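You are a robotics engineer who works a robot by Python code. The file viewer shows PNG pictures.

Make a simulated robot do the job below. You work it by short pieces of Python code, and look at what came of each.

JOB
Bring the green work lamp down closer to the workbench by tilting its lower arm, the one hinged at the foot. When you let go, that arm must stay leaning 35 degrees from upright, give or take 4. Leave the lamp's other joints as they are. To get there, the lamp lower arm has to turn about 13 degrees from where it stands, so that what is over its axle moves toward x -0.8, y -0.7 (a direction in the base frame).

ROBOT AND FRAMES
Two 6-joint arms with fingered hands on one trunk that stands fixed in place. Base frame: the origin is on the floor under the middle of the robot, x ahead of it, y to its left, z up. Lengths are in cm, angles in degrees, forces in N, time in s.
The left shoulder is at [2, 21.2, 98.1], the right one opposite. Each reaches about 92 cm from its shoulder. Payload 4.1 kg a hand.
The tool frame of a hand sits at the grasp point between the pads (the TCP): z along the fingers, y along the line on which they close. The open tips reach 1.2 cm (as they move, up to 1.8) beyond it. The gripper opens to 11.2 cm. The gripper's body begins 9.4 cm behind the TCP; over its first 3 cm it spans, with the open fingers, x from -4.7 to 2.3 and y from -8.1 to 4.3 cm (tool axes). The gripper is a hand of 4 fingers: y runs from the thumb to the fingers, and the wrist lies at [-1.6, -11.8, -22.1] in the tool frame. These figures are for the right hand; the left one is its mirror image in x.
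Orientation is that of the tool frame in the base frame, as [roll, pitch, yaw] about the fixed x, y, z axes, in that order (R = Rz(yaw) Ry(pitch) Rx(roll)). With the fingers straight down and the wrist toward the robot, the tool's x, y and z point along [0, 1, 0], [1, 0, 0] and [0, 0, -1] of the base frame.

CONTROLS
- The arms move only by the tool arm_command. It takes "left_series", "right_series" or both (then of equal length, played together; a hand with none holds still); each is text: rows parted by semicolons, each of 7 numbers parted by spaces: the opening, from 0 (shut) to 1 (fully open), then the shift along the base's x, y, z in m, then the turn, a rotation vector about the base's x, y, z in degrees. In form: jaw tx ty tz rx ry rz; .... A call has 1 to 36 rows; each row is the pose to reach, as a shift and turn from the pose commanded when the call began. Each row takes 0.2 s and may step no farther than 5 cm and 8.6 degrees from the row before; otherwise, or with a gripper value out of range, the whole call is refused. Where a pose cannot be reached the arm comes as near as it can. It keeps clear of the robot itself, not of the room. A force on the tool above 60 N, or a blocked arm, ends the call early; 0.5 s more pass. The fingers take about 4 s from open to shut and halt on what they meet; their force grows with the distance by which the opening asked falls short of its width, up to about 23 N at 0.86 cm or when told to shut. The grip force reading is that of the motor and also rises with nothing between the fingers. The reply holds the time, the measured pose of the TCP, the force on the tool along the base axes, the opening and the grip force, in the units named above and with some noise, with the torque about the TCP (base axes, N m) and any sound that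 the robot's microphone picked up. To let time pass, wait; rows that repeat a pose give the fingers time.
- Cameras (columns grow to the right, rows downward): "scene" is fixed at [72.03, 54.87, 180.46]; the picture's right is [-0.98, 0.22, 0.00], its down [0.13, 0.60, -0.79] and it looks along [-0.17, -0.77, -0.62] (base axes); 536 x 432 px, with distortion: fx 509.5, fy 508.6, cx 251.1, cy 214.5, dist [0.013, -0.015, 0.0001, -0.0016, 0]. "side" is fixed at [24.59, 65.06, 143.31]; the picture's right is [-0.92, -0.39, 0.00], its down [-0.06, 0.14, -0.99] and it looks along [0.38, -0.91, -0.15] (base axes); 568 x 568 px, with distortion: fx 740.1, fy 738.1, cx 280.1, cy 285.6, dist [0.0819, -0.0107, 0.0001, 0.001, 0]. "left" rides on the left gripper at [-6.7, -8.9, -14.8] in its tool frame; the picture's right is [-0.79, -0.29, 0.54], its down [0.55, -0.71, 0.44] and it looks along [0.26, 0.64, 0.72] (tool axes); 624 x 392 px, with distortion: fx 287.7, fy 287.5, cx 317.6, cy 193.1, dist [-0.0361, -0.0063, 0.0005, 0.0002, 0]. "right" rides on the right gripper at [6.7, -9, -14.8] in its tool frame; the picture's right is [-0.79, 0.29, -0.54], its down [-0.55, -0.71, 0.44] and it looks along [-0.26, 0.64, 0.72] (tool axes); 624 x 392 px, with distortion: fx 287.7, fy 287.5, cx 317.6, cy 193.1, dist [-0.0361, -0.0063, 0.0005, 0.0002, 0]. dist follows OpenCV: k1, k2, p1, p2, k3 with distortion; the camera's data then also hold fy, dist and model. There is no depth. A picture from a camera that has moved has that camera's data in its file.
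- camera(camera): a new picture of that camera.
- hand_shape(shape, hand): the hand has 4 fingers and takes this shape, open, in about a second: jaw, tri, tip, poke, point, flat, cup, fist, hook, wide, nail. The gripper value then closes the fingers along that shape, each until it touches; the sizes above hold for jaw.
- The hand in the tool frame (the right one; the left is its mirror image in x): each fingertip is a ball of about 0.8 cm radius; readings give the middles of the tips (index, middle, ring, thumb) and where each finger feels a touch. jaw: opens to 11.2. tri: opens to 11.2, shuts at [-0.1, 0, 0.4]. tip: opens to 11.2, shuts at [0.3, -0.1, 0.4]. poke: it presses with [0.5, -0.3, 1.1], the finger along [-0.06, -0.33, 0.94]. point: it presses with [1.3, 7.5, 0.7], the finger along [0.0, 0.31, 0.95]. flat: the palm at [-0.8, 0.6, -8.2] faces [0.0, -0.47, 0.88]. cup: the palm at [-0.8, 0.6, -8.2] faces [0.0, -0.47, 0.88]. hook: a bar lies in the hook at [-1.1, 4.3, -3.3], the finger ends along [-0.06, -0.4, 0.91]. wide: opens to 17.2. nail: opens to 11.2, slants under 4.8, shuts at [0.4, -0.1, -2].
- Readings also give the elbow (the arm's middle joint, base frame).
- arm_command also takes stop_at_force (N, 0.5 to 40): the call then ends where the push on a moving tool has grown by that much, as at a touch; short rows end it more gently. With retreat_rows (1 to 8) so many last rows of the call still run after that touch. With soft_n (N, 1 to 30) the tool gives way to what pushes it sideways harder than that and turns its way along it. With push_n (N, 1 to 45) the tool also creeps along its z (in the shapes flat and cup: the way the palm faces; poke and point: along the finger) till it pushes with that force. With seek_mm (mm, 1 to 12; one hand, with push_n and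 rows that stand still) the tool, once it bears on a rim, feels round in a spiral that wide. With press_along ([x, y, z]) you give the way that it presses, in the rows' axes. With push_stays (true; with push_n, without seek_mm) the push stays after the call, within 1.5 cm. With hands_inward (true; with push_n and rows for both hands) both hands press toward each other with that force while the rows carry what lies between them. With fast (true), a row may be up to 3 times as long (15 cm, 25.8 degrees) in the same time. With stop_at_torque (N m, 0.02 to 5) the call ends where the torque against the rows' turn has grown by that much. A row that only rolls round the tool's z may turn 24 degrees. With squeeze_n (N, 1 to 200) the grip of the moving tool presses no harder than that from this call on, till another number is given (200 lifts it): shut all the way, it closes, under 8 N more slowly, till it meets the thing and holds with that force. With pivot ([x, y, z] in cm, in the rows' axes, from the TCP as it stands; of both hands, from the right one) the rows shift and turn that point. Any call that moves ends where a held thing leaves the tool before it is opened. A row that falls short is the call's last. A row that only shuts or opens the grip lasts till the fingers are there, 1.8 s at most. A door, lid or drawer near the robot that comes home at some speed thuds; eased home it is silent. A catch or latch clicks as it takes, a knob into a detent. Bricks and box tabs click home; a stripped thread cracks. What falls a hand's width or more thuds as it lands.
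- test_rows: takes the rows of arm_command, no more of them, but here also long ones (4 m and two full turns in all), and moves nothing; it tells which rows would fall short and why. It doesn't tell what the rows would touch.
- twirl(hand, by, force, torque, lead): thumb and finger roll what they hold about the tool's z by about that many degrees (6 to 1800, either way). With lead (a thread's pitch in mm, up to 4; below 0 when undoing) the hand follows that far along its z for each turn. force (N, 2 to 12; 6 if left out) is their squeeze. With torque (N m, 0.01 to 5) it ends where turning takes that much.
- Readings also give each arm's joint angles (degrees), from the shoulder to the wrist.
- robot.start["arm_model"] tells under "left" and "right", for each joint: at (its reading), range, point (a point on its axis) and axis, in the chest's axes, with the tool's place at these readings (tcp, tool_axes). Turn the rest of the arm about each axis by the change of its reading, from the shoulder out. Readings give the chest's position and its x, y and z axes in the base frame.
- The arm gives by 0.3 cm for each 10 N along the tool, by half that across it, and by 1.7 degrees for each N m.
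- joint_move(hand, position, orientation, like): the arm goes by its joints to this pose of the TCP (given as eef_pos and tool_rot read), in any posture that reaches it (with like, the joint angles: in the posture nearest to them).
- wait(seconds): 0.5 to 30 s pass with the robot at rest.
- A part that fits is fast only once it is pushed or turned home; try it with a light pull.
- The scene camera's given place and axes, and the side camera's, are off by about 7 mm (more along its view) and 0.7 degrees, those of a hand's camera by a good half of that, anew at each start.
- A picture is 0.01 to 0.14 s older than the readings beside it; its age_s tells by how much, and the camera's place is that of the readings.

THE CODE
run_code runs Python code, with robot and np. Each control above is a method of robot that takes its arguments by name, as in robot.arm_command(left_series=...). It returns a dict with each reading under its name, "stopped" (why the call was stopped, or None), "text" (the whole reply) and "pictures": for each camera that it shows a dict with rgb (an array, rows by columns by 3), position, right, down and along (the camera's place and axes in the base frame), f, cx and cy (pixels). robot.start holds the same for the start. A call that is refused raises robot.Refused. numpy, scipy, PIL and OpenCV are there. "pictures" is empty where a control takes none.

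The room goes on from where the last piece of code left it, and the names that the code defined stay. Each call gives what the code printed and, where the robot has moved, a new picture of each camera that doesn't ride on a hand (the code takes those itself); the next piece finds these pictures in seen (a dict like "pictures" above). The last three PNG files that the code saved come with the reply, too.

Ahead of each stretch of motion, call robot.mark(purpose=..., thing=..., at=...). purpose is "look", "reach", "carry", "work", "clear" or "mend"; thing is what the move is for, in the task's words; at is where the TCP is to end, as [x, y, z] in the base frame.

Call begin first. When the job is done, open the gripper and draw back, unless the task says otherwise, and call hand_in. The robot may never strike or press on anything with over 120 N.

Request:
begin()

```text
The code runs in /workdir/runs/start0.
clock: 0.0
left_eef_pos: [30.62, 9.6, 132.99]
left_tool_rot: [179.9, 0.0, 79.3]
left_contact_force: [0.3, -0.1, -0.7]
left_torque: [-0.02, 0.03, 0.01]
left_width: 11.16
left_grip_force: 0.0
left_shape: jaw
left_fingertips: [[-1.19, 6.29, 0.44], [1.16, 6.4, 0.42], [3.38, 6.39, -0.03], [0.08, -6.33, 0.24]]
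left_joint angles: [-66.0, 3.8, 0.0, 72.3, -37.7, 96.0, 42.0]
left_elbow: [4.72, 28.5, 134.65]
right_eef_pos: [33.46, -20.5, 130.22]
right_tool_rot: [-180.0, 0.0, 79.5]
right_contact_force: [0.1, -0.2, 0.6]
right_torque: [0.0, 0.0, 0.01]
right_width: 11.16
right_grip_force: 0.0
right_shape: jaw
right_fingertips: [[1.18, 6.28, 0.47], [-1.13, 6.34, 0.34], [-3.42, 6.39, 0.04], [-0.01, -6.42, 0.21]]
right_joint angles: [-54.6, -3.4, 0.0, 82.2, -44.8, 95.9, 51.4]
right_elbow: [2.83, -32.76, 133.64]
chest position: [0.1, -0.05, 97.92]
chest axes: [[1.0, 0.0, 0.0], [0.0, 1.0, 0.0], [0.0, 0.0, 1.0]]
at 0 s; pictures: scene, side
```

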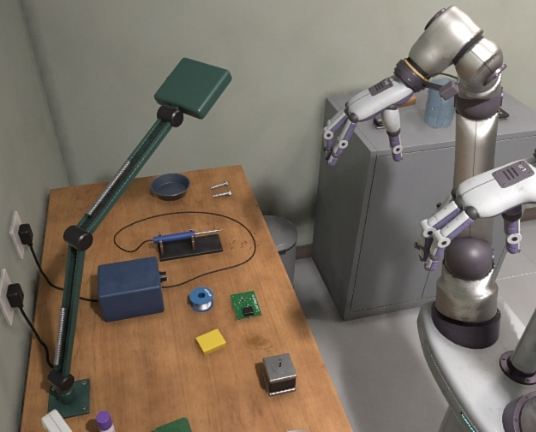

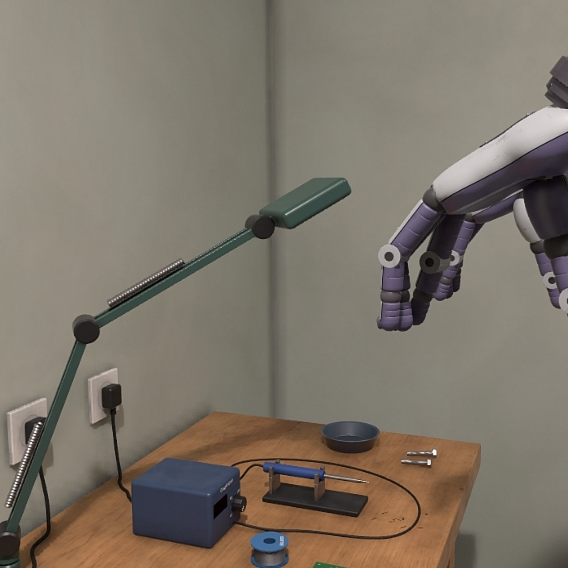

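```python
from PIL import Image
import cv2
print(robot.start.keys())
print(robot.start['arm_model'])
P={}
for c in ['scene','side','left','right']:
    r=robot.camera(camera=c)
    P[c]=r['pictures'][c]
    print(c,{k:v for k,v in P[c].items() if k!='rgb'})
    Image.fromarray(P[c]['rgb']).save(f'{c}0.png')
def up(a,name,s=3,box=None):
    im=Image.fromarray(a)
    if box: im=im.crop(box)
    im.resize((im.width*s,im.height*s),Image.BICUBIC).save(name)
up(P['scene']['rgb'],'a.png',3)
up(P['left']['rgb'],'b.png',2)
up(P['right']['rgb'],'c.png',2)
```

```text
dict_keys(['stopped', 'text', 'clock', 'left_eef_pos', 'left_tool_rot', 'left_contact_force', 'left_torque', 'left_width', 'left_grip_force', 'left_shape', 'left_fingertips', 'left_joint angles', 'left_elbow', 'right_eef_pos', 'right_tool_rot', 'right_contact_force', 'right_torque', 'right_width', 'right_grip_force', 'right_shape', 'right_fingertips', 'right_joint angles', 'right_elbow', 'chest position', 'chest axes', 'pictures', 'arm_model'])
{'left': {'at': [-66.04, 3.76, 0.0, 72.32, -37.74, 96.01, 42.02], 'range': [[-129.0, 129.0], [-84.0, 118.0], [0.0, 0.0], [2.0, 147.0], [-164.0, 164.0], [-115.0, 115.0], [-172.0, 172.0]], 'point': [[2.0, 15.66, -15.14], [2.0, 21.19, 0.0], [2.3, 24.38, 10.7], [4.46, 28.64, 36.57], [7.65, 23.85, 44.37], [19.32, 13.47, 57.01], [23.47, 12.68, 51.42]], 'axis': [[0.0, 0.3429, 0.9394], [0.9138, 0.3815, -0.1393], [0.0, 0.0, 0.0], [0.9138, 0.3815, -0.1393], [-0.3942, 0.7507, -0.5302], [0.6628, 0.6318, 0.4018], [-0.5919, 0.1134, 0.798]], 'slides': [False, False, False, False, False, False, False], 'tcp': [30.65, 9.61, 34.89], 'tool_axes': [[0.1854, 0.9827, -0.0021], [0.9827, -0.1854, 0.001], [0.0006, -0.0023, -1.0]]}, 'right': {'at': [-54.58, -3.37, 0.0, 82.24, -44.79, 95.9, 51.43], 'range':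 [[-129.0, 129.0], [-84.0, 118.0], [0.0, 0.0], [2.0, 147.0], [-164.0, 164.0], [-115.0, 115.0], [-172.0, 172.0]], 'point': [[2.0, -15.66, -15.14], [2.0, -21.19, 0.0], [1.62, -25.52, 10.29], [2.83, -32.91, 35.51], [7.54, -28.51, 42.75], [21.52, -19.99, 54.39], [25.66, -20.76, 48.8]], 'axis': [[0.0, 0.3429, -0.9394], [-0.8149, 0.5444, 0.1987], [0.0, 0.0, 0.0], [-0.8149, 0.5444, 0.1987], [0.5687, 0.6849, 0.4555], [-0.4996, 0.7275, -0.4703], [0.5915, -0.1101, -0.7987]], 'slides': [False, False, False, False, False, False, False], 'tcp': [33.44, -20.52, 32.25], 'tool_axes': [[0.1834, 0.983, 0.0003], [0.9831, -0.1834, -0.0002], [-0.0001, 0.0003, -1.0]]}}
scene {'position': array([ 72.03,  54.87, 180.46]), 'right': array([-0.9766,  0.2152,  0.    ]), 'down': array([ 0.1329,  0.6029, -0.7866]), 'along': array([-0.1693, -0.7682, -0.6174]), 'f': 509.5, 'cx': 251.1, 'cy': 214.5, 'fy': 508.6, 'dist': array([ 0.013 , -0.015 ,  0.0001, -0.0016,  0.    ]), 'model': 'radial', 'age_s': 0.101}
side {'position': array([ 24.59,  65.06, 143.31]), 'right': array([-0.9218, -0.3877,  0.    ]), 'down': array([-0.0575,  0.1366, -0.989 ]), 'along': array([ 0.3834, -0.9116, -0.1482]), 'f': 740.1, 'cx': 280.1, 'cy': 285.6, 'fy': 738.1, 'dist': array([ 0.0819, -0.0107,  0.0001,  0.001 ,  0.    ]), 'model': 'radial', 'age_s': 0.057}
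left {'position': array([ 20.59,   4.86, 147.77]), 'right': array([-0.4278, -0.7274, -0.5365]), 'down': array([-0.5959,  0.6733, -0.4377]), 'along': array([ 0.6796,  0.1324, -0.7215]), 'f': 287.7, 'cx': 317.6, 'cy': 193.1, 'fy': 287.5, 'dist': array([-0.0361, -0.0063,  0.0005,  0.0002,  0.    ]), 'model': 'radial', 'age_s': 0.023}
right {'position': array([ 25.71, -12.26, 145.05]), 'right': array([ 0.1362, -0.8319,  0.5378]), 'down': array([-0.7992, -0.4131, -0.4365]), 'along': array([ 0.5854, -0.3704, -0.7212]), 'f': 287.7, 'cx': 317.6, 'cy': 193.1, 'fy': 287.5, 'dist': array([-0.0361, -0.0063,  0.0005,  0.0002,  0.    ]), 'model': 'radial', 'age_s': 0.04}
at 0 s; pictures: a.png, b.png, c.png
```

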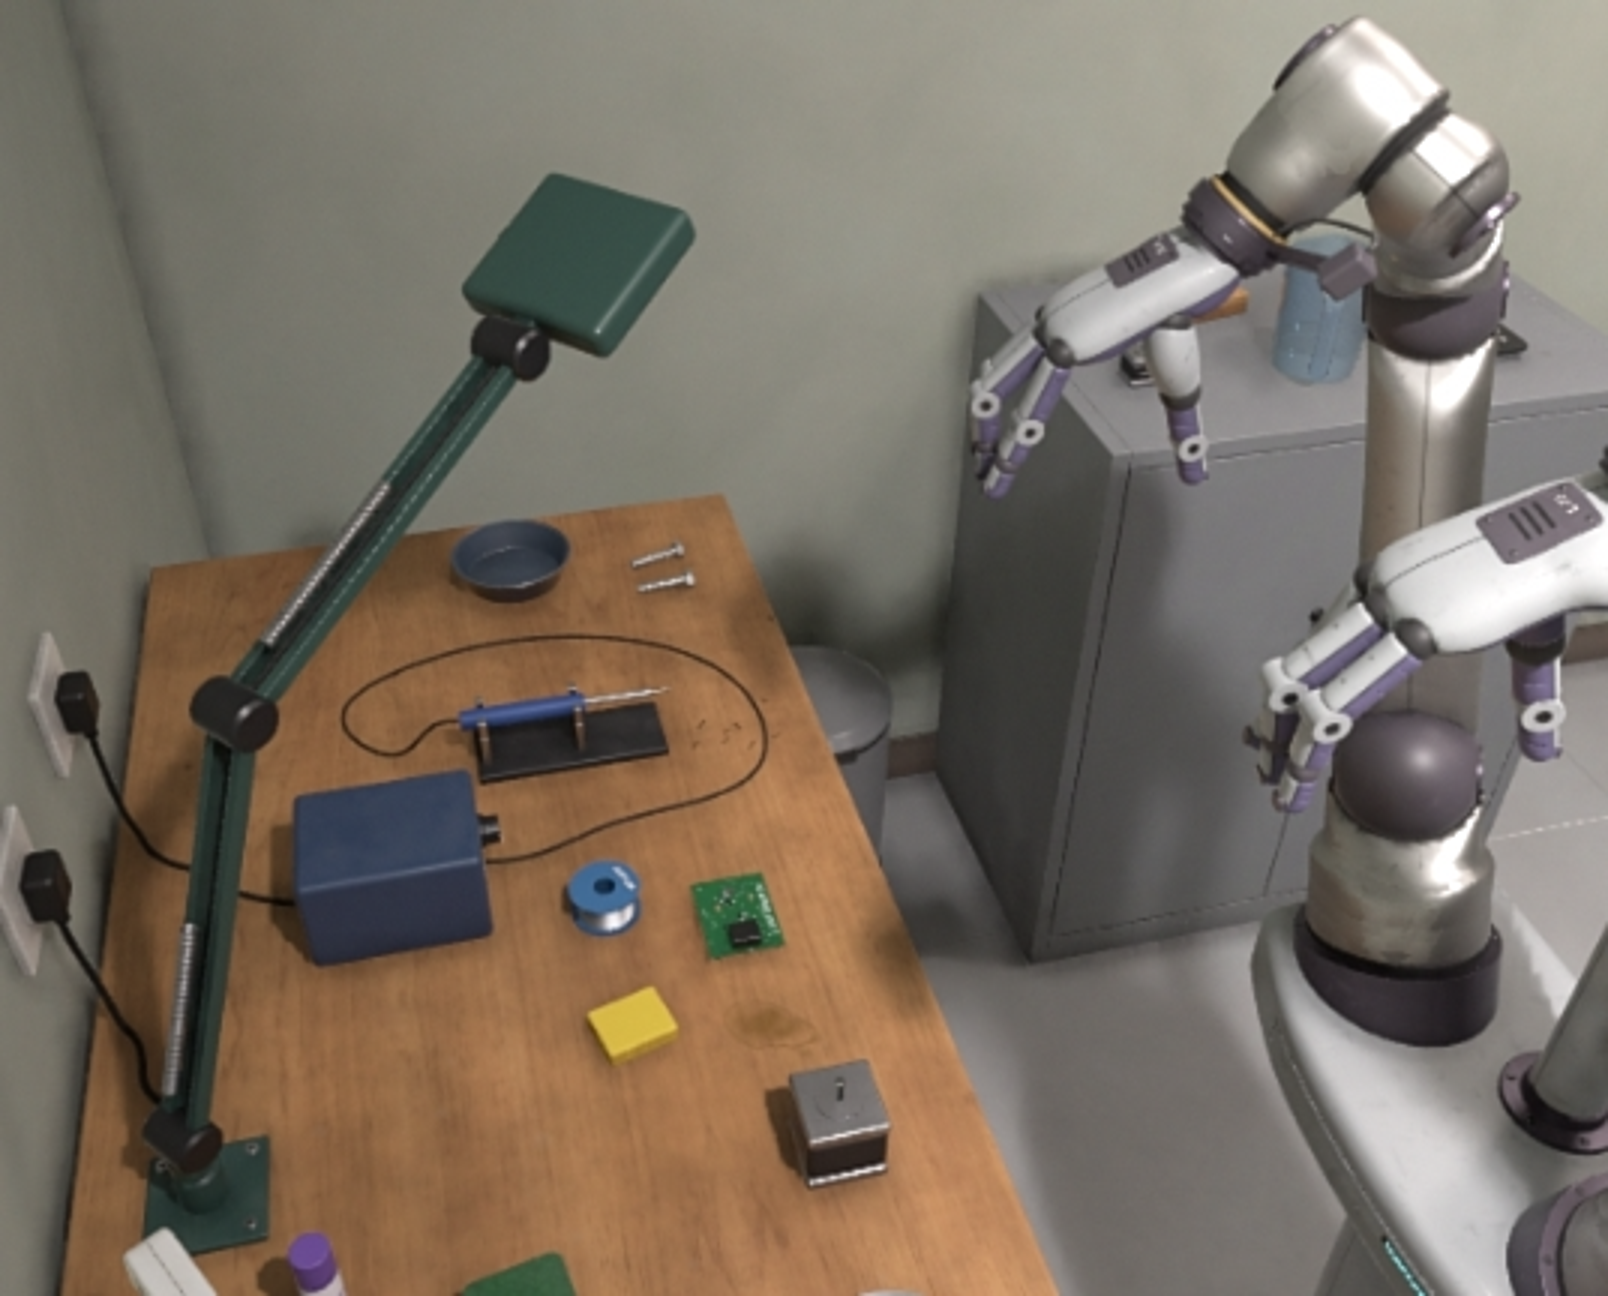

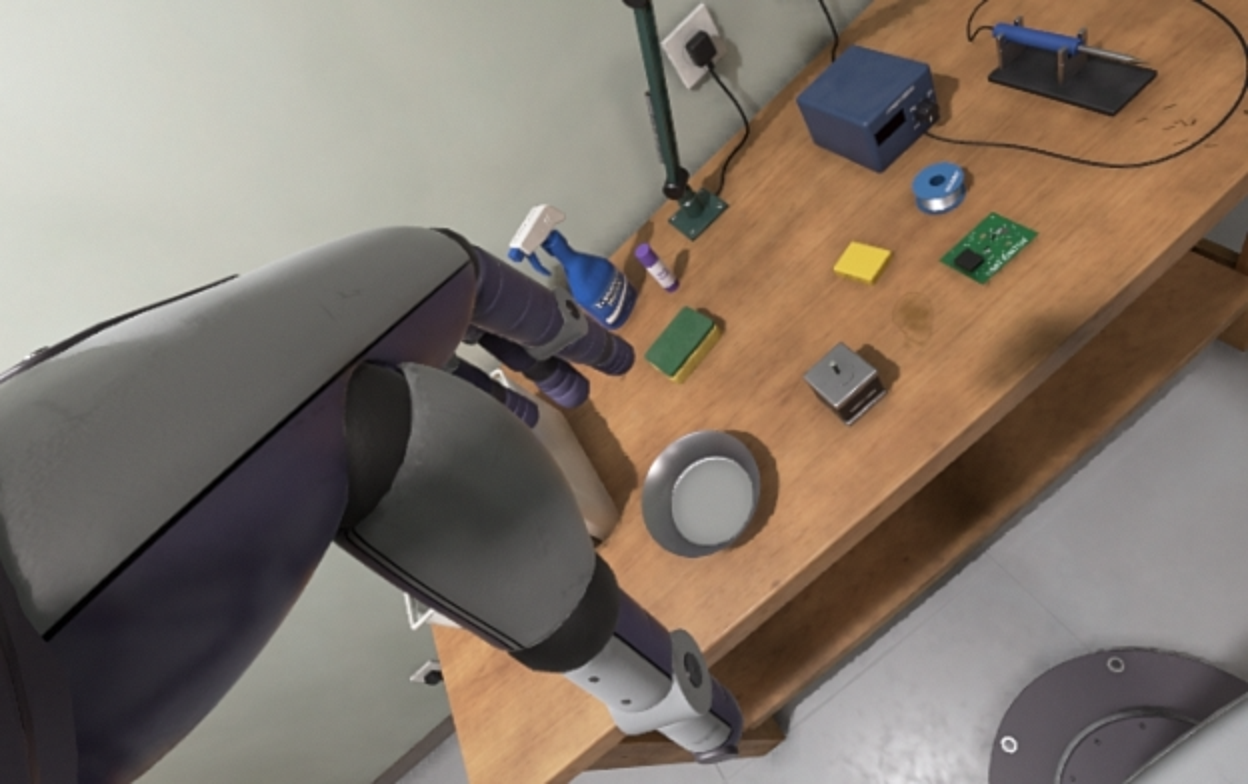

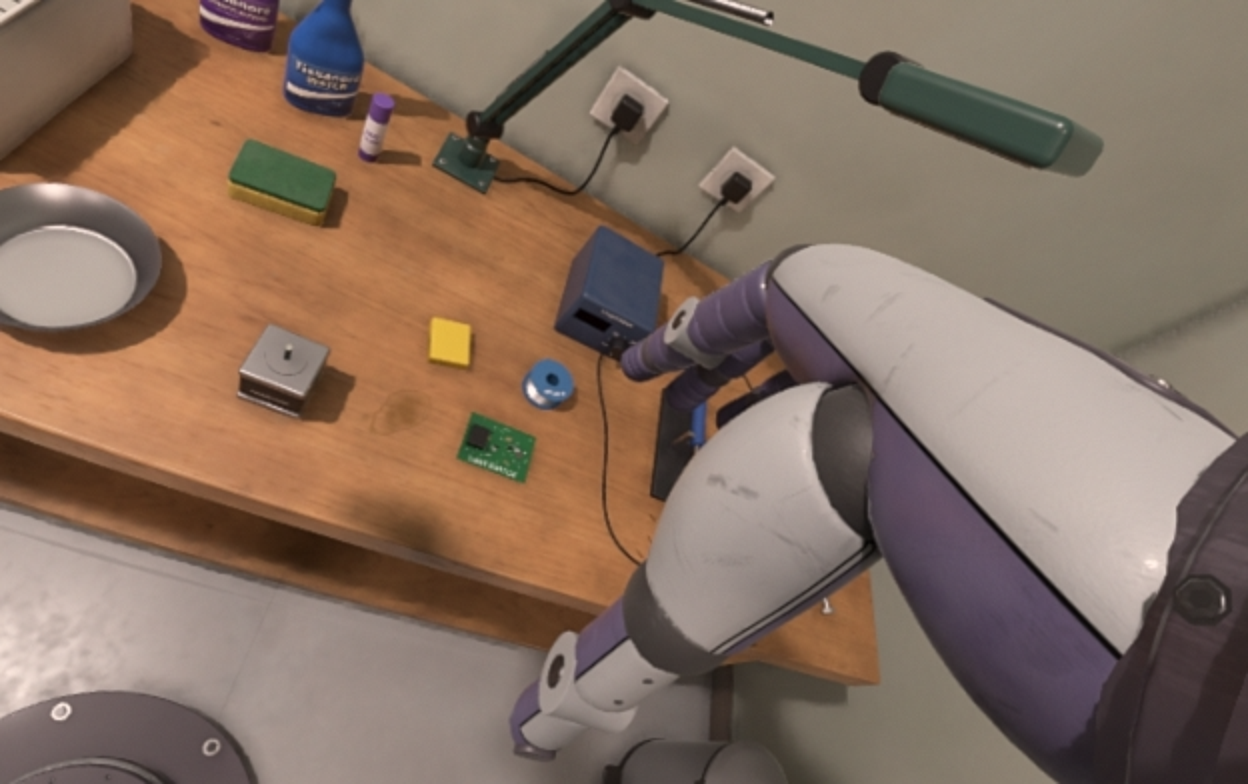

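```python
def tile(items,name,cols=4,s=8,h=30):
    # items: (rgb, cx, cy)
    T=[]
    for rgb,u,v in items:
        im=Image.fromarray(rgb).crop((u-h,v-h,u+h,v+h))
        a=np.array(im).astype(float)/255
        a=(a**0.6*255).astype(np.uint8)
        a=cv2.resize(a,None,fx=s,fy=s,interpolation=cv2.INTER_CUBIC)
        for k in range(-h,h):
            if (u+k)%10==0:
                x=int((k+h+.5)*s); cv2.line(a,(x,0),(x,8),(255,255,0),1); cv2.putText(a,str(u+k),(x-12,20),0,0.4,(255,255,0),1)
            if (v+k)%10==0:
                y=int((k+h+.5)*s); cv2.line(a,(0,y),(8,y),(255,255,0),1); cv2.putText(a,str(v+k),(10,y+4),0,0.4,(255,255,0),1)
        T.append(a)
    while len(T)%cols: T.append(np.zeros_like(T[0]))
    Image.fromarray(np.vstack([np.hstack(T[i:i+cols]) for i in range(0,len(T),cols)])).save(name)
tile([(P['scene']['rgb'],63,390),(P['scene']['rgb'],78,238),(P['scene']['rgb'],170,116),
      (P['side']['rgb'],20,540),(P['side']['rgb'],86,329),(P['side']['rgb'],261,226)],'a.png',cols=3)
tile([(P['left']['rgb'],340,95),(P['left']['rgb'],325,25),(P['right']['rgb'],240,65),
      (P['right']['rgb'],310,20),(P['right']['rgb'],440,40)],'b.png',cols=3)
up(P['side']['rgb'],'c.png',3,(0,150,400,568))
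```

```text
at 0 s; pictures: a.png, b.png, c.png
```

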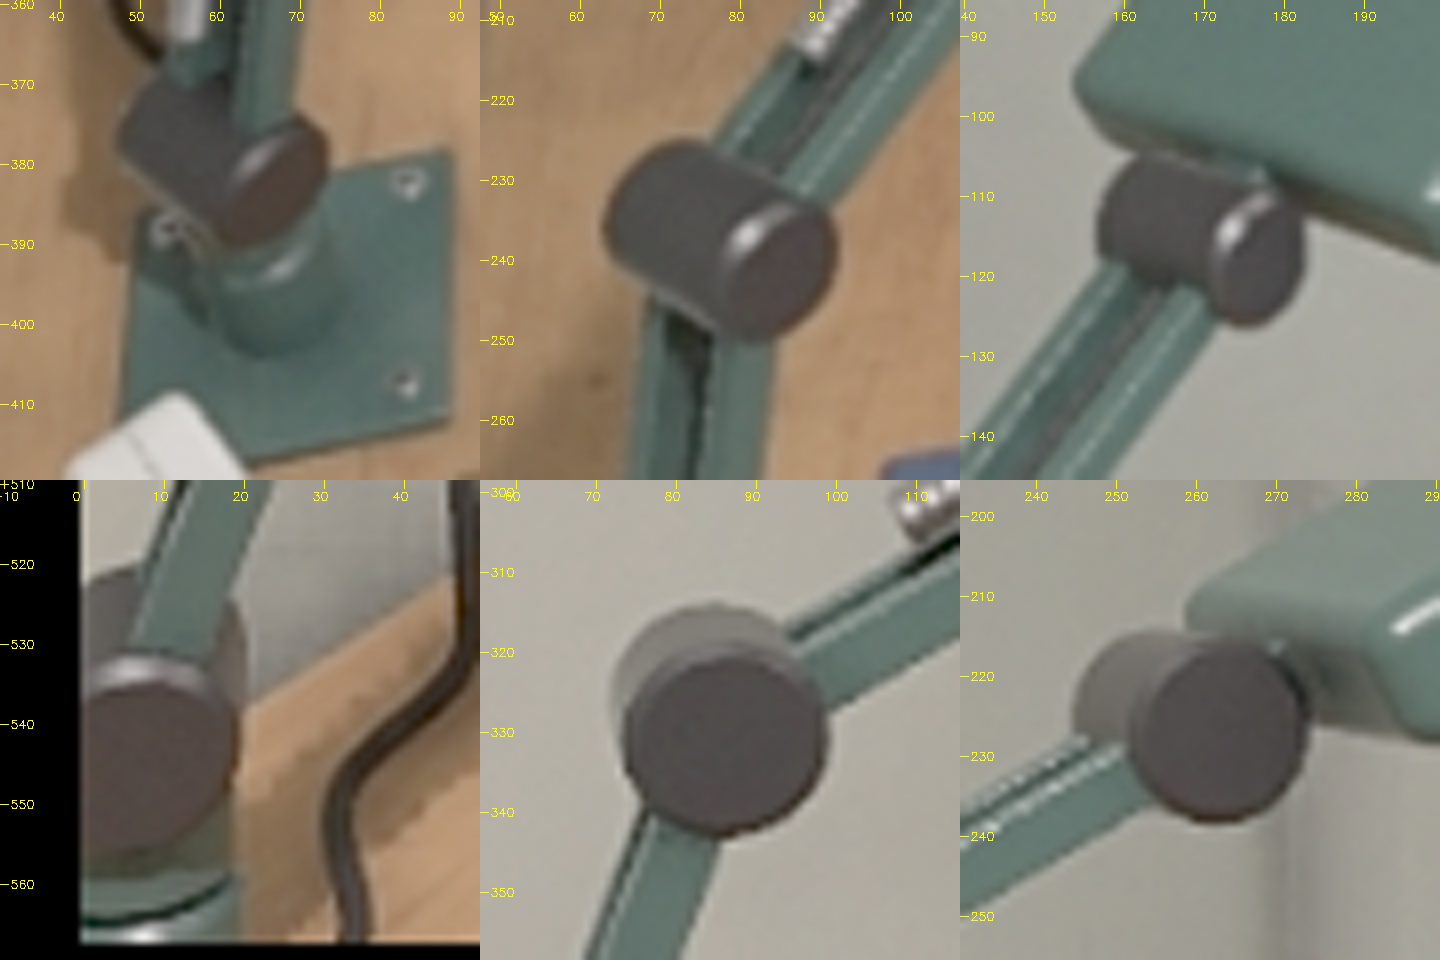

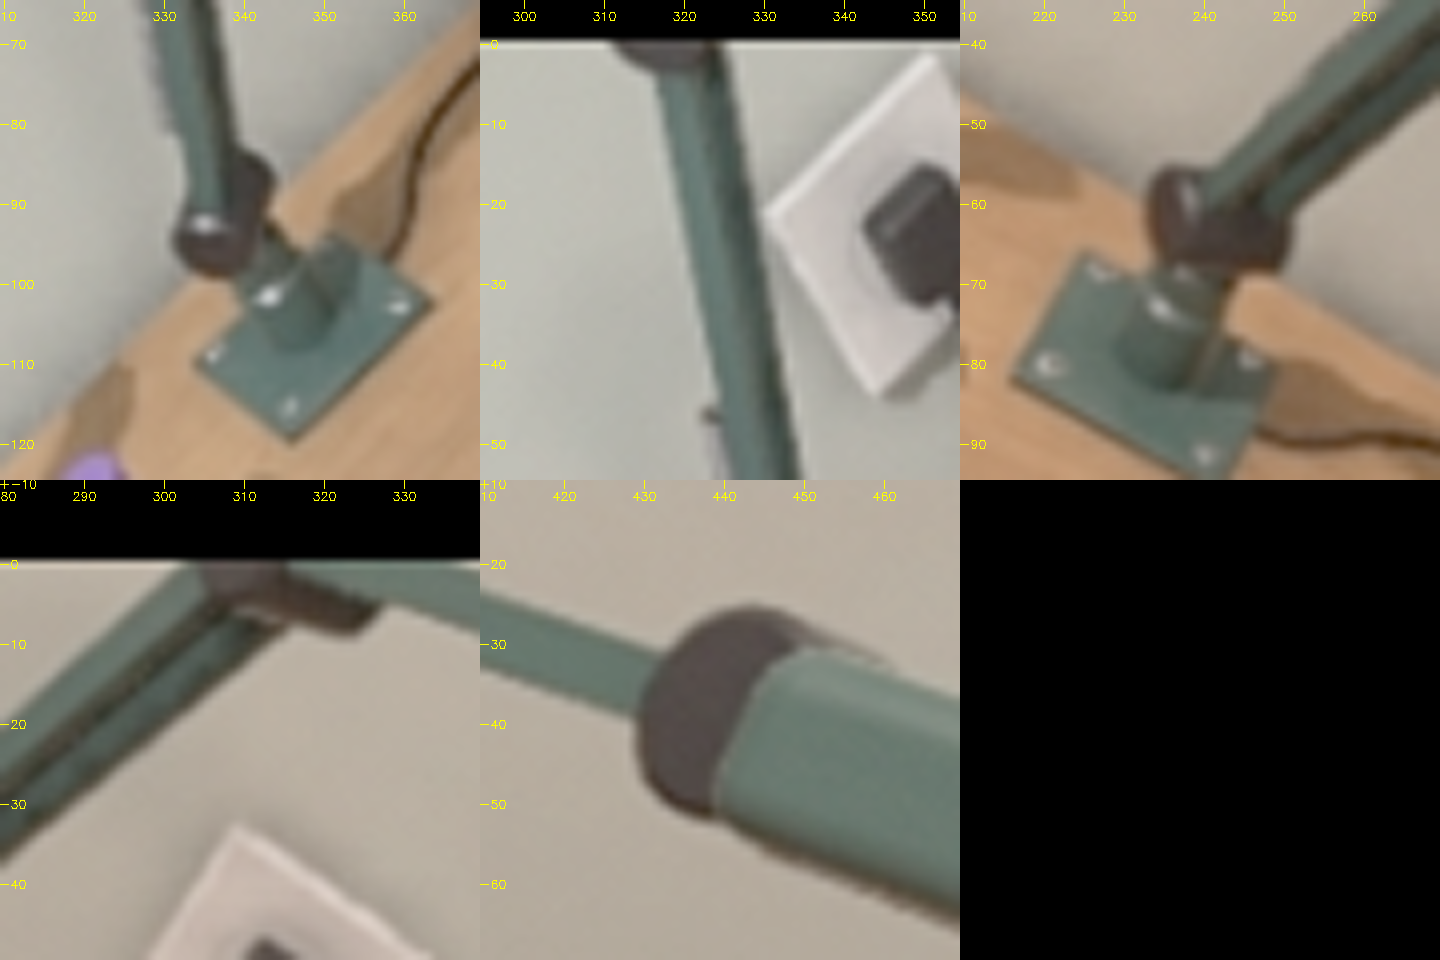

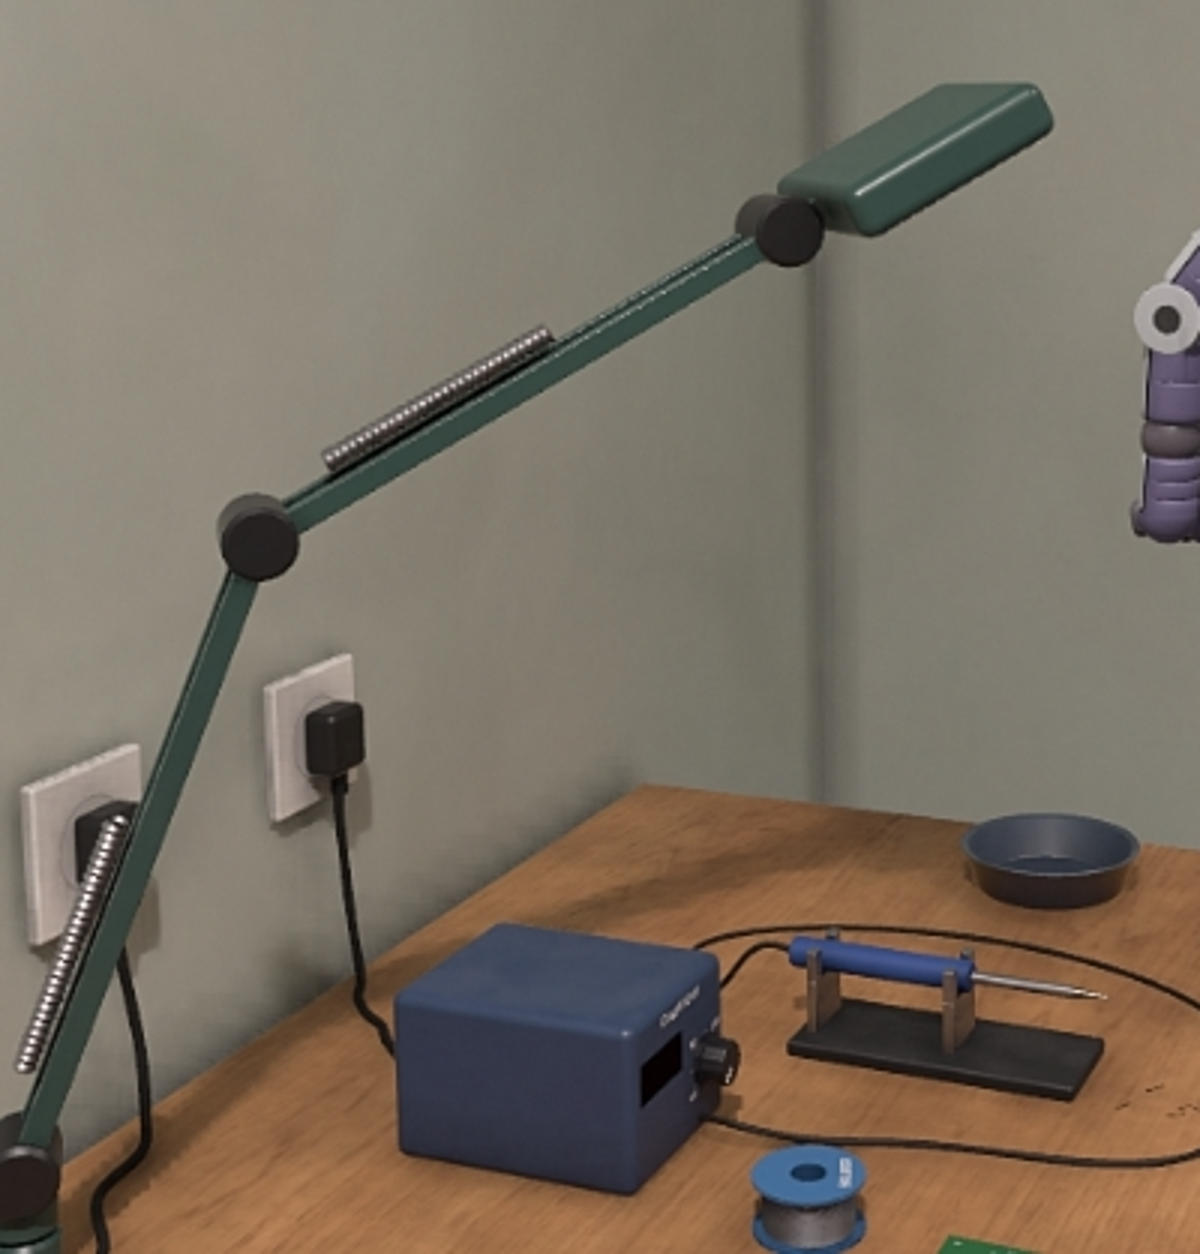

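```python
from scipy.spatial.transform import Rotation as Ro
from scipy.optimize import least_squares
np.set_printoptions(precision=2,suppress=True,linewidth=150)
def KK(p): return np.array([[p['f'],0,p['cx']],[0,p['fy'],p['cy']],[0,0,1]])
def RR(p): return np.array([p['right'],p['down'],p['along']])
def ray(p,uv):
    x=cv2.undistortPoints(np.array([[uv]],float),KK(p),np.array(p['dist']))[0,0]
    d=RR(p).T@np.array([x[0],x[1],1]); return np.array(p['position']),d/np.linalg.norm(d)
def proj(p,X):
    X=np.atleast_2d(X).astype(float); c=(X-p['position'])@RR(p).T
    return cv2.projectPoints(c,np.zeros(3),np.zeros(3),KK(p),np.array(p['dist']))[0][:,0]
def tri(obs,PP=None):
    PP=PP or P
    A=np.zeros((3,3));b=np.zeros(3)
    for c,uv in obs.items():
        o,d=ray(PP[c],uv);M=np.eye(3)-np.outer(d,d);A+=M;b+=M@o
    X=np.linalg.solve(A,b)
    return X,{c:(proj(PP[c],X)[0]-uv).round(1) for c,uv in obs.items()}
O={'J0':dict(scene=(60.3,380),side=(7.5,538),left=(337.3,91),right=(242,62)),
'J1':dict(scene=(77.5,237.6),side=(85.6,328.6)),
'J2':dict(scene=(169.6,115.3),side=(259.4,226.3)),
'J0f':dict(scene=(66.8,382.8),side=(6.7,544)),
'J1f':dict(scene=(85,241.5),side=(86.3,331.5)),
'J2f':dict(scene=(176.7,117.8),side=(263,227)),
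'scr1':dict(scene=(83.5,382.4),left=(359.3,102.7),right=(240.2,91.3)),
'scr2':dict(scene=(83,407.3),left=(345.8,115.3),right=(220.7,80)),
'spool':dict(scene=(201.2,295),side=(269.3,540.5),left=(468.3,89.7),right=(276.3,189.7)),
'motor':dict(scene=(279.6,360),left=(417.3,182.7),right=(143.8,173.5)),
}
X={}
for k,o in O.items():
    X[k],e=tri(o);print(k,X[k],e)
print(tri({c:O['J0'][c] for c in ['scene','side']}))
for a,b in [('J0','J1'),('J1','J2'),('J0f','J1f'),('J1f','J2f')]:
    d=X[b]-X[a];print(a,b,d,np.linalg.norm(d),np.degrees(np.arctan2(np.hypot(*d[:2]),d[2])),np.degrees(np.arctan2(d[1],d[0])))
```

```text
J0 [95.57 -8.99 94.81] {'scene': array([-1.2,  1.2]), 'side': array([ 1.2, -3.3]), 'left': array([1.3, 1.1]), 'right': array([-0.1, -0.8])}
J1 [ 87.1  -16.33 122.82] {'scene': array([-1.4,  2.6]), 'side': array([ 2.9, -2.3])}
J2 [ 68.51 -32.26 136.21] {'scene': array([-0.9,  1.5]), 'side': array([ 1.6, -1.6])}
J0f [94.37 -7.95 94.58] {'scene': array([-1.2,  2.6]), 'side': array([ 3.5, -2.5])}
J1f [ 85.83 -14.89 122.85] {'scene': array([-1.6,  2.9]), 'side': array([ 3.4, -2.6])}
J2f [ 67.33 -30.92 136.23] {'scene': array([-0.9,  1.6]), 'side': array([ 1.7, -1.7])}
scr1 [ 92.3  -11.97  88.66] {'scene': array([0.4, 0.9]), 'left': array([ 0.9, -0.1]), 'right': array([ 0.3, -1.2])}
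scr2 [92.18 -6.24 88.79] {'scene': array([0.3, 0.6]), 'left': array([0.9, 0.2]), 'right': array([ 0.4, -1.1])}
spool [ 65.78 -29.23  90.19] {'scene': array([-0.5,  1.1]), 'side': array([ 1.2, -1.5]), 'left': array([1.2, 0.4]), 'right': array([ 0.1, -1. ])}
motor [53.11 -3.96 95.21] {'scene': array([0.8, 1. ]), 'left': array([ 1. , -0.8]), 'right': array([ 0.1, -1. ])}
(array([95.58, -9.15, 94.47]), {'scene': array([-0.8,  1.6]), 'side': array([ 2.1, -1.5])})
J0 J1 [-8.47 -7.34 28.01] 30.166925125571805 21.806172589342033 -139.08641413022372
J1 J2 [-18.59 -15.93  13.39] 27.90687091448765 61.32984297702309 -139.41096573566435
J0f J1f [-8.54 -6.94 28.27] 30.331951081804466 21.269891343770436 -140.89717435876477
J1f J2f [-18.5  -16.03  13.39] 27.899648553261983 61.325251448045336 -139.0847002733673
at 0 s; pictures: none, as the robot has not moved
```

```python
M=robot.start['arm_model']['right']
CH=np.array([0,0,98.0])
def fk(q,M=M):
    R=np.eye(3);t=np.zeros(3);pts=[]
    for i in range(7):
        p=np.array(M['point'][i]);a=np.array(M['axis'][i])
        pts.append(R@p+t+CH)
        Ri=Ro.from_rotvec(a*np.radians(q[i]-M['at'][i])).as_matrix()
        t=t+R@(p-Ri@p);R=R@Ri
    return R@np.array(M['tcp'])+t+CH,R@np.array(M['tool_axes']).T,np.array(pts)
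idx=[0,1,3,4,5,6]
lo=np.array([M['range'][i][0] for i in idx]);hi=np.array([M['range'][i][1] for i in idx])
def full(x): q=np.zeros(7);q[idx]=x;return q
def ik(p,R,q0):
    def f(x):
        pp,Rr,_=fk(full(x));return np.r_[pp-p,30*Ro.from_matrix(Rr@R.T).as_rotvec()]
    s=least_squares(f,np.clip(np.array(q0)[idx],lo+.01,hi-.01),bounds=(lo,hi))
    return full(s.x),np.linalg.norm(s.fun)
az=np.radians(-139.05);d=np.array([np.cos(az),np.sin(az),0]);Z=np.array([0,0,1.]);n=np.cross(Z,d)
J0=np.array([95.55,-9.0,94.8])
def gp(th,s,deep=0):
    t=np.radians(th);u=np.sin(t)*d+np.cos(t)*Z;z=np.cross(u,n)
    return J0+s*u+deep*z,np.array([u,n,z]).T
print(n,fk(M['at'])[:2])
rng=np.random.default_rng(0)
for s in [19,22,25]:
  for th in [22,28,35]:
    p,R=gp(th,s);sol=[]
    for k in range(25):
        q,e=ik(p,R,full(rng.uniform(lo,hi)))
        if e<3 and not any(np.abs(q-x[0]).max()<2 for x in sol): sol.append((q,e))
    print(s,th,p)
    for q,e in sol: print('   ',q,round(e,2),fk(q)[2][3],fk(q)[2][5])
```

```text
[ 0.66 -0.76  0.  ] (array([ 33.44, -20.52, 130.25]), array([[ 0.18,  0.98, -0.  ],
       [ 0.98, -0.18,  0.  ],
       [ 0.  , -0.  , -1.  ]]))
19 22 [ 90.17 -13.66 112.42]
    [  0.81  78.9    0.    14.19 155.7   20.65 -71.93] 0.0 [ 39.22 -22.92 101.21] [ 67.39 -17.78 102.59]
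    [ -9.64  76.81   0.    23.4    3.95 -25.96  78.77] 0.0 [ 38.55 -17.06 104.79] [ 67.39 -17.78 102.59]
    [ -9.6   85.72   0.     2.     7.15 -13.54  75.38] 0.06 [ 38.87 -15.05  99.36] [ 67.45 -17.78 102.58]
19 28 [ 88.81 -14.85 111.58]
    [ -8.51  75.09   0.    33.37   0.27 -38.92  85.99] 0.0 [ 38.5  -18.14 105.58] [ 66.89 -18.22  99.72]
    [  2.29  76.02   0.    27.57 162.74  35.62 -75.8 ] 0.0 [ 38.97 -24.46 102.64] [ 66.89 -18.22  99.72]
19 35 [ 87.32 -16.14 110.36]
    [  3.76  77.77   0.    30.15 164.    45.62 -72.79] 0.2 [ 39.07 -24.97 101.25] [ 66.7  -18.67  96.27]
    [ -7.3   76.54   0.    36.83  -1.42 -49.43  91.87] 0.0 [ 38.74 -18.53 104.45] [ 66.59 -18.48  96.31]
    [ -7.11  91.91   0.     2.    -3.08 -30.73  93.79] 0.94 [ 38.8  -15.21  95.01] [ 67.64 -18.45  95.99]
22 22 [ 89.33 -14.4  115.2 ]
    [-10.    70.71   0.    31.52   4.4  -28.    78.34] 0.0 [ 37.78 -18.31 108.5 ] [ 66.55 -18.52 105.37]
    [  0.75  71.53   0.    26.32 160.09  25.03 -76.68] 0.0 [ 38.45 -24.5  105.69] [ 66.55 -18.52 105.37]
22 28 [ 87.75 -15.77 114.22]
    [ -8.69  69.08   0.    41.46   0.52 -41.    85.75] 0.0 [ 37.65 -19.47 109.17] [ 65.83 -19.14 102.37]
    [  2.32  69.69   0.    36.68 163.76  38.29 -77.09] 0.0 [ 38.14 -25.83 106.44] [ 65.83 -19.14 102.37]
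22 35 [ 86.02 -17.27 112.82]
    [ -7.26  69.94   0.    46.66  -1.41 -52.66  91.82] 0.0 [ 37.92 -20.1  108.37] [ 65.29 -19.61  98.76]
    [  4.19  70.83   0.    40.71 164.    49.23 -73.35] 0.37 [ 38.25 -26.7  105.36] [ 65.43 -19.98  98.72]
25 22 [ 88.48 -15.14 117.98]
    [  0.55  66.75   0.    31.54 160.83  25.38 -77.47] 0.0 [ 37.63 -25.41 108.56] [ 65.7  -19.26 108.15]
    [-10.35  66.15   0.    35.9    5.17 -27.85  77.56] 0.0 [ 36.93 -19.22 111.21] [ 65.7  -19.26 108.15]
    [-10.04  80.14   0.     2.    12.47  -8.35  69.9 ] 1.13 [ 38.72 -16.04 102.86] [ 66.87 -19.29 108.17]
25 28 [ 86.69 -16.69 116.87]
    [ -8.87  64.11   0.    46.96   0.77 -41.54  85.5 ] 0.0 [ 36.65 -20.56 112.06] [ 64.76 -20.07 105.02]
    [  2.33  64.62   0.    42.55 164.    39.06 -77.41] 0.01 [ 37.16 -26.88 109.42] [ 64.77 -20.07 105.02]
    [ -8.34  84.2    0.     2.    -2.81 -17.9   89.09] 2.42 [ 39.01 -16.15 100.01] [ 67.37 -20.17 104.7 ]
25 35 [ 84.72 -18.4  115.28]
    [ -7.21  64.47   0.    53.66  -1.43 -54.2   91.82] 0.0 [ 36.87 -21.42 111.51] [ 64.   -20.73 101.22]
    [  4.51  65.16   0.    48.18 164.    51.02 -73.59] 0.39 [ 37.19 -28.03 108.65] [ 64.12 -21.14 101.18]
at 0 s; pictures: none, as the robot has not moved
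```

```python
# lamp head corners
for k,o in {'h_near_front_top':dict(scene=(229,72),side=(346,179.5)),'h_near_rear_bot':dict(scene=(201,118),side=(290,228)),'h_far_front':dict(scene=(184,58),side=(314,178.5))}.items(): print(k,tri(o))
def lamp_pts(th):
    t=np.radians(th);U=lambda a:np.sin(a)*d+np.cos(a)*Z
    j1=J0+30.2*U(t);t2=t+np.radians(39.5);j2=j1+27.9*U(t2);t3=t2+np.radians(3)
    L=[j1+s*U(t2) for s in np.linspace(0,28,20)]
    for a in np.linspace(2,13,8):
        for b in np.linspace(-5,5,7):
            for c in(-1.3,1.3): L.append(j2+a*U(t3)+b*n+c*np.cross(U(t3),n))
    return np.array(L)
S=24
pg,Rg=gp(21.8,S)
pre=pg+Rg@np.array([0,-3,-9.])
qg,_=ik(pg,Rg,[-10,66,0,36,5,-28,78]);qp,e=ik(pre,Rg,qg);print(pg,pre,qg,qp,e)
def body(q):
    p,R,J=fk(q);B=[]
    for a,b,r in[(J[1],J[3],6),(J[3],J[4],6),(J[4],J[5],6),(J[5],p+R@[-1.3,-3,-11],5)]:
        B+=[(a+(b-a)*t,r) for t in np.linspace(0,1,8)]
    for v,r in[([6.7,-9,-14.8],2.5),([1.2,6.4,0.4],1),([-3.4,6.4,0],1),([0,-6.4,0],1),([-1,3,-8],4),([-1,7,-3],3.5)]: B.append((p+R@v,r))
    return B
L=lamp_pts(21.8);q0=np.array(M['at'])
for t in np.linspace(0,1,11):
    q=q0+(qp-q0)*t;B=body(q)
    print(round(t,1),fk(q)[0],round(min(np.linalg.norm(L-c,axis=1).min()-r for c,r in B),1))
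pe,Re=gp(35,S);qe,_=ik(pe,Re,qg);L2=lamp_pts(35)
for off in [(0,0,0),(0,-2,-5),(0,-5,-10),(3,-10,-14)]:
    q,e=ik(pe+Re@off,Re,qe);B=body(q);print(off,fk(q)[0],q,round(min(np.linalg.norm(L2-c,axis=1).min()-r for c,r in B),1),min(c[2]-r for c,r in B if c[0]>38))
print(Ro.from_matrix(Rg).as_euler('xyz',degrees=True))
```

```text
h_near_front_top (array([ 56.53, -34.76, 142.74]), {'scene': array([-0.3,  0.5]), 'side': array([ 0.6, -0.6])})
h_near_rear_bot (array([ 62.91, -30.06, 136.22]), {'scene': array([-0.7,  1.2]), 'side': array([ 1.3, -1.4])})
h_far_front (array([ 64.06, -42.59, 142.94]), {'scene': array([-0.7,  1.2]), 'side': array([ 1.2, -1.3])})
[ 88.82 -14.84 117.08] [ 80.54 -18.05 113.74] [-10.28  67.7    0.    34.17   5.12 -27.51  77.49] [ -7.59  50.93   0.    77.74  -0.29 -54.21  82.92] 6.709630487128927e-14
0.0 [ 33.44 -20.52 130.25] 18.9
0.1 [ 39.51 -14.14 129.02] 18.8
0.2 [ 45.37  -8.4  127.69] 19.4
0.3 [ 51.09  -3.66 126.4 ] 20.1
0.4 [ 56.72  -0.28 125.23] 20.5
0.5 [ 62.28   1.43 124.13] 18.4
0.6 [ 67.65   1.23 122.95] 14.9
0.7 [ 72.58  -1.   121.51] 10.0
0.8 [ 76.67  -5.17 119.58] 5.2
0.9 [ 79.48 -11.02 117.01] 4.3
1.0 [ 80.54 -18.05 113.74] 9.4
(0, 0, 0) [ 85.15 -18.02 114.46] [ -7.23  66.22   0.    51.54  -1.42 -53.81  91.82] 7.0 94.40280834068193
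(0, -2, -5) [ 80.75 -19.2  111.59] [ -5.72  60.14   0.    71.46  -2.71 -67.7   92.67] 7.1 91.53492801536585
(0, -5, -10) [ 75.69 -19.61 108.72] [ -4.77  56.37   0.    87.95  -3.41 -80.43  92.63] 9.7 88.6670457366066
(3, -10, -14) [ 68.64 -19.11 108.89] [ -6.17  49.72   0.   106.71  -2.1  -92.49  91.35] 11.3 88.83019340396064
[   0.    -68.2  -139.05]
at 0 s; pictures: none, as the robot has not moved
```

```python
def rows(poses,p0,R0,jaw):
    jaw=np.broadcast_to(jaw,len(poses))
    return '; '.join(' '.join(f'{v:.5f}' for v in [j,*((p-p0)/100),*Ro.from_matrix(R@R0.T).as_rotvec(degrees=True)]) for (p,R),j in zip(poses,jaw))
def pose(r): return np.array(r['right_eef_pos']),Ro.from_euler('xyz',r['right_tool_rot'],degrees=True).as_matrix()
p0,R0=pose(robot.start)
def ease(N,a=0.2):
    t=(np.arange(N)+.5)/N;v=np.minimum(1,np.minimum(t,1-t)/a);return np.cumsum(v)/v.sum()
N=26;path=[];q=q0.copy();pl,Rl=p0,R0
for t in ease(N):
    pt=p0+(pre-p0)*t;qw=q0+(qp-q0)*t
    def f(x):
        qq=qw.copy();qq[[0,1,3]]=x;return fk(qq)[0]-pt
    x=least_squares(f,q[[0,1,3]]).x;q=qw.copy();q[[0,1,3]]=x
    p,R,J=fk(q);path.append((p,R));B=body(q)
    print(p,q,round(np.degrees(Ro.from_matrix(R@Rl.T).magnitude()),1),round(min(np.linalg.norm(L-c,axis=1).min()-r for c,r in B),1),J[5]);pl,Rl=p,R
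print(np.degrees(Ro.from_matrix(Rg@R0.T).magnitude()))
s1=rows(path,p0,R0,np.linspace(1,0.75,N))
print(robot.test_rows(right_series=s1)['text'])
# plain slerp for comparison
rv=Ro.from_matrix(Rg@R0.T).as_rotvec();q=q0.copy();path2=[]
for t in ease(N):
    pp=(p0+(pre-p0)*t,Ro.from_rotvec(rv*t).as_matrix()@R0);path2.append(pp);q,e=ik(*pp,q);print(q,round(e,2))
print(robot.test_rows(right_series=rows(path2,p0,R0,1))['text'])
```

```text
[ 33.68 -20.49 130.14] [-54.12  -3.39   0.    82.42 -44.58  95.21  51.58] 0.5 18.8 [ 21.71 -20.1  152.26]
[ 34.33 -20.45 129.92] [-52.79  -3.61   0.    82.91 -43.97  93.13  52.01] 1.6 18.3 [ 22.15 -20.56 151.92]
[ 35.42 -20.4  129.53] [-50.58  -3.92   0.    83.72 -42.94  89.66  52.74] 2.6 17.6 [ 22.88 -21.29 151.32]
[ 36.94 -20.32 129.  ] [-47.5   -4.22   0.    84.89 -41.5   84.8   53.76] 3.6 16.7 [ 23.92 -22.26 150.43]
[ 38.9  -20.22 128.32] [-43.59  -4.4    0.    86.4  -39.65  78.56  55.07] 4.6 15.5 [ 25.24 -23.41 149.19]
[ 41.16 -20.1  127.52] [-39.21  -4.33   0.    88.14 -37.51  71.34  56.58] 5.2 14.2 [ 26.77 -24.62 147.65]
[ 43.42 -19.98 126.73] [-35.03  -3.97   0.    89.87 -35.37  64.13  58.1 ] 5.2 12.9 [ 28.29 -25.73 145.98]
[ 45.69 -19.86 125.94] [-31.07  -3.32   0.    91.55 -33.23  56.92  59.61] 5.2 11.8 [ 29.81 -26.72 144.2 ]
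[ 47.95 -19.75 125.15] [-27.39  -2.37   0.    93.16 -31.09  49.7   61.12] 5.2 10.8 [ 31.33 -27.62 142.3 ]
[ 50.21 -19.63 124.36] [-24.    -1.13   0.    94.67 -28.95  42.49  62.64] 5.3 10.0 [ 32.85 -28.4  140.3 ]
[ 52.48 -19.51 123.56] [-20.91   0.41   0.    96.06 -26.82  35.28  64.15] 5.3 9.5 [ 34.37 -29.06 138.18]
[ 54.74 -19.39 122.77] [-18.15   2.27   0.    97.3  -24.68  28.06  65.66] 5.4 8.9 [ 35.91 -29.59 135.97]
[ 57.   -19.28 121.98] [-15.72   4.44   0.    98.34 -22.54  20.85  67.18] 5.4 8.7 [ 37.46 -29.98 133.65]
[ 59.26 -19.16 121.19] [-13.62   6.94   0.    99.14 -20.4   13.63  68.69] 5.5 8.9 [ 39.03 -30.2  131.25]
[ 61.53 -19.04 120.4 ] [-11.85   9.76   0.    99.65 -18.26   6.42  70.2 ] 5.5 9.6 [ 40.63 -30.26 128.77]
[ 63.79 -18.92 119.6 ] [-10.4   12.93   0.    99.82 -16.12  -0.79  71.72] 5.5 10.2 [ 42.26 -30.13 126.21]
[ 66.05 -18.81 118.81] [ -9.26  16.45   0.    99.59 -13.98  -8.01  73.23] 5.6 10.0 [ 43.94 -29.8  123.57]
[ 68.31 -18.69 118.02] [ -8.41  20.33   0.    98.85 -11.84 -15.22  74.74] 5.7 9.9 [ 45.67 -29.26 120.87]
[ 70.58 -18.57 117.23] [ -7.82  24.61   0.    97.51  -9.7  -22.44  76.26] 5.8 9.4 [ 47.49 -28.5  118.08]
[ 72.84 -18.45 116.44] [ -7.47  29.33   0.    95.42  -7.57 -29.65  77.77] 5.9 9.0 [ 49.41 -27.52 115.2 ]
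[ 75.1  -18.34 115.65] [ -7.32  34.6    0.    92.33  -5.43 -36.86  79.28] 6.2 8.9 [ 51.49 -26.3  112.2 ]
[ 77.06 -18.23 114.96] [ -7.33  39.72   0.    88.58  -3.58 -43.11  80.59] 5.7 9.0 [ 53.48 -25.03 109.45]
[ 78.58 -18.15 114.43] [ -7.41  44.19   0.    84.69  -2.14 -47.96  81.61] 4.8 9.1 [ 55.19 -23.89 107.17]
[ 79.67 -18.1  114.05] [ -7.5   47.76   0.    81.17  -1.11 -51.43  82.34] 3.8 9.3 [ 56.55 -22.99 105.45]
[ 80.32 -18.06 113.82] [ -7.57  50.11   0.    78.66  -0.49 -53.51  82.78] 2.4 9.4 [ 57.43 -22.4  104.36]
[ 80.54 -18.05 113.74] [ -7.59  50.93   0.    77.74  -0.29 -54.21  82.92] 0.8 9.4 [ 57.73 -22.19 103.98]
116.09548693217988
every row is in reach
right fingertips at the last pose, as now bent (base frame): [[84.6, -22.9, 115.1], [85.3, -22.4, 113.0], [85.7, -22.1, 110.7], [76.5, -13.1, 113.9]]
[-54.16  -3.5    0.    82.58 -44.65  95.07  51.62] 0.0
[-52.97  -3.84   0.    83.37 -44.27  92.85  52.29] 0.0
[-50.96  -4.38   0.    84.72 -43.64  89.08  53.38] 0.0
[-48.1   -5.06   0.    86.66 -42.77  83.67  54.9 ] 0.0
[-44.36  -5.76   0.    89.22 -41.67  76.52  56.83] 0.0
[-40.    -6.3    0.    92.23 -40.46  67.99  59.09] 0.0
[-35.68  -6.49   0.    95.26 -39.39  59.23  61.43] 0.0
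[-31.47  -6.29   0.    98.25 -38.59  50.27  63.99] 0.0
[-27.43  -5.67   0.   101.21 -38.26  41.16  66.97] 0.0
[-23.57  -4.6    0.   104.13 -38.86  31.87  70.8 ] 0.0
[-19.8   -3.1    0.   107.14 -41.54  22.29  76.61] 0.0
[-15.41  -1.2    0.   110.87 -51.32  11.77  89.14] 0.0
[ -7.34   1.39   0.   113.18 -83.1    0.21 121.77] 0.8
[-11.39   5.98   0.   103.78  -6.38   0.32  50.65] 1.61
[-10.84   9.56   0.    97.59  30.16  -1.58  17.85] 0.29
[-10.99  12.9    0.   103.83   2.27 -14.43  49.83] 0.0
[ -9.73  17.1    0.   104.47  -3.08 -23.08  58.72] 0.0
[ -8.77  21.7    0.   103.46  -4.8  -30.52  64.1 ] 0.0
[ -8.09  26.59   0.   101.26  -5.16 -37.07  68.3 ] 0.0
[ -7.66  31.73   0.    97.97  -4.79 -42.72  71.98] 0.0
[ -7.44  37.09   0.    93.56  -3.92 -47.42  75.41] 0.0
[ -7.4   41.89   0.    88.78  -2.85 -50.64  78.23] 0.0
[ -7.44  45.75   0.    84.39  -1.83 -52.57  80.34] 0.0
[ -7.51  48.6    0.    80.85  -1.01 -53.6   81.8 ] 0.0
[ -7.57  50.34   0.    78.54  -0.47 -54.07  82.64] 0.0
[ -7.59  50.93   0.    77.74  -0.29 -54.21  82.92] 0.0
right hand would fall short: row 13, 14, 15, 16, 17, 18, 19, 20, 21, 22, 23, 24, 25, 26 (row 13: the arm can't take that pose from this posture; short by 1.0 cm and 2.0 degrees; another posture of the arm reaches the last pose)
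right fingertips at the last pose, as now bent (base frame): [[84.6, -22.9, 115.1], [85.3, -22.4, 113.0], [85.7, -22.1, 110.7], [76.5, -13.1, 113.9]]
at 0 s; pictures: scene, side
```

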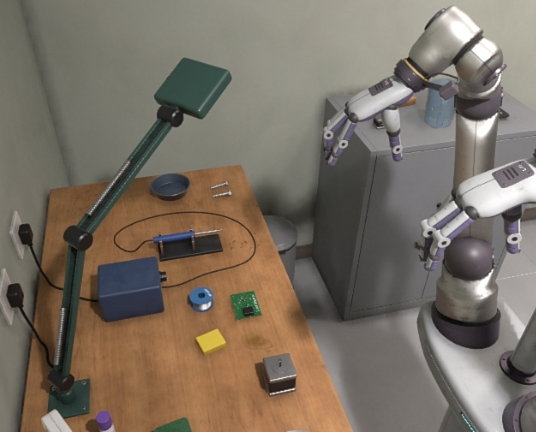

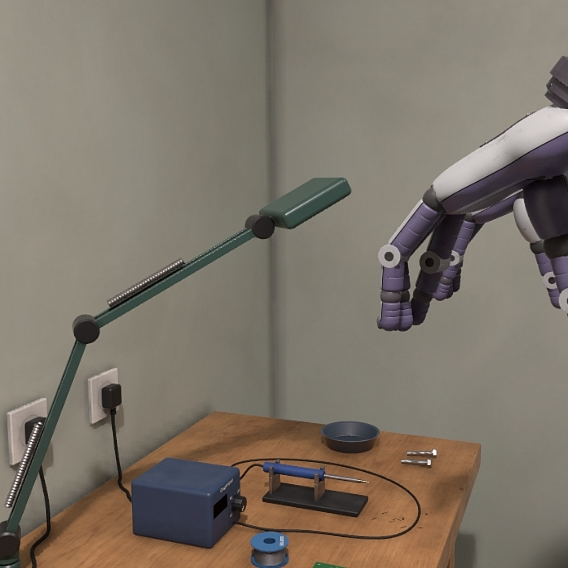

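```python
robot.mark(purpose='reach',thing='lamp lower arm',at=[round(float(v),1) for v in pre])
r=robot.arm_command(right_series=rows(path,p0,R0,np.linspace(1,0.7,N)))
print(r['text'])
r1=r
P1={c:robot.camera(camera=c)['pictures'][c] for c in ['scene','side','left','right']}
up(P1['right']['rgb'],'a.png',2);up(P1['left']['rgb'],'b.png',2)
```

```text
clock: 5.7
left_eef_pos: [30.62, 9.6, 132.99]
left_tool_rot: [179.9, 0.0, 79.3]
left_contact_force: [-0.2, -0.3, 0.4]
left_torque: [0.03, -0.04, 0.01]
left_width: 11.16
left_grip_force: 0.0
left_shape: jaw
left_fingertips: [[-1.19, 6.29, 0.44], [1.16, 6.4, 0.42], [3.38, 6.39, -0.03], [0.08, -6.33, 0.24]]
left_joint angles: [-66.0, 3.8, 0.0, 72.3, -37.7, 96.0, 42.0]
left_elbow: [4.72, 28.5, 134.65]
right_eef_pos: [80.46, -18.06, 113.99]
right_tool_rot: [-0.9, -68.3, -137.9]
right_contact_force: [0.1, 1.0, -0.5]
right_torque: [-0.01, 0.01, 0.0]
right_width: 7.8
right_grip_force: 0.1
right_shape: jaw
right_fingertips: [[0.98, 4.65, 0.4], [-1.07, 4.66, 0.35], [-3.34, 4.72, -0.01], [0.0, -4.82, 0.26]]
right_joint angles: [-7.5, 50.7, 0.0, 78.0, -0.5, -53.9, 83.3]
right_elbow: [32.66, -24.51, 119.1]
right joints allow a turn about the tool's z of: [50.0, -80.0]
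chest position: [0.1, -0.05, 97.92]
chest axes: [[1.0, 0.0, 0.0], [0.0, 1.0, 0.0], [0.0, 0.0, 1.0]]
at 6 s; pictures: scene, side, a.png, b.png
```

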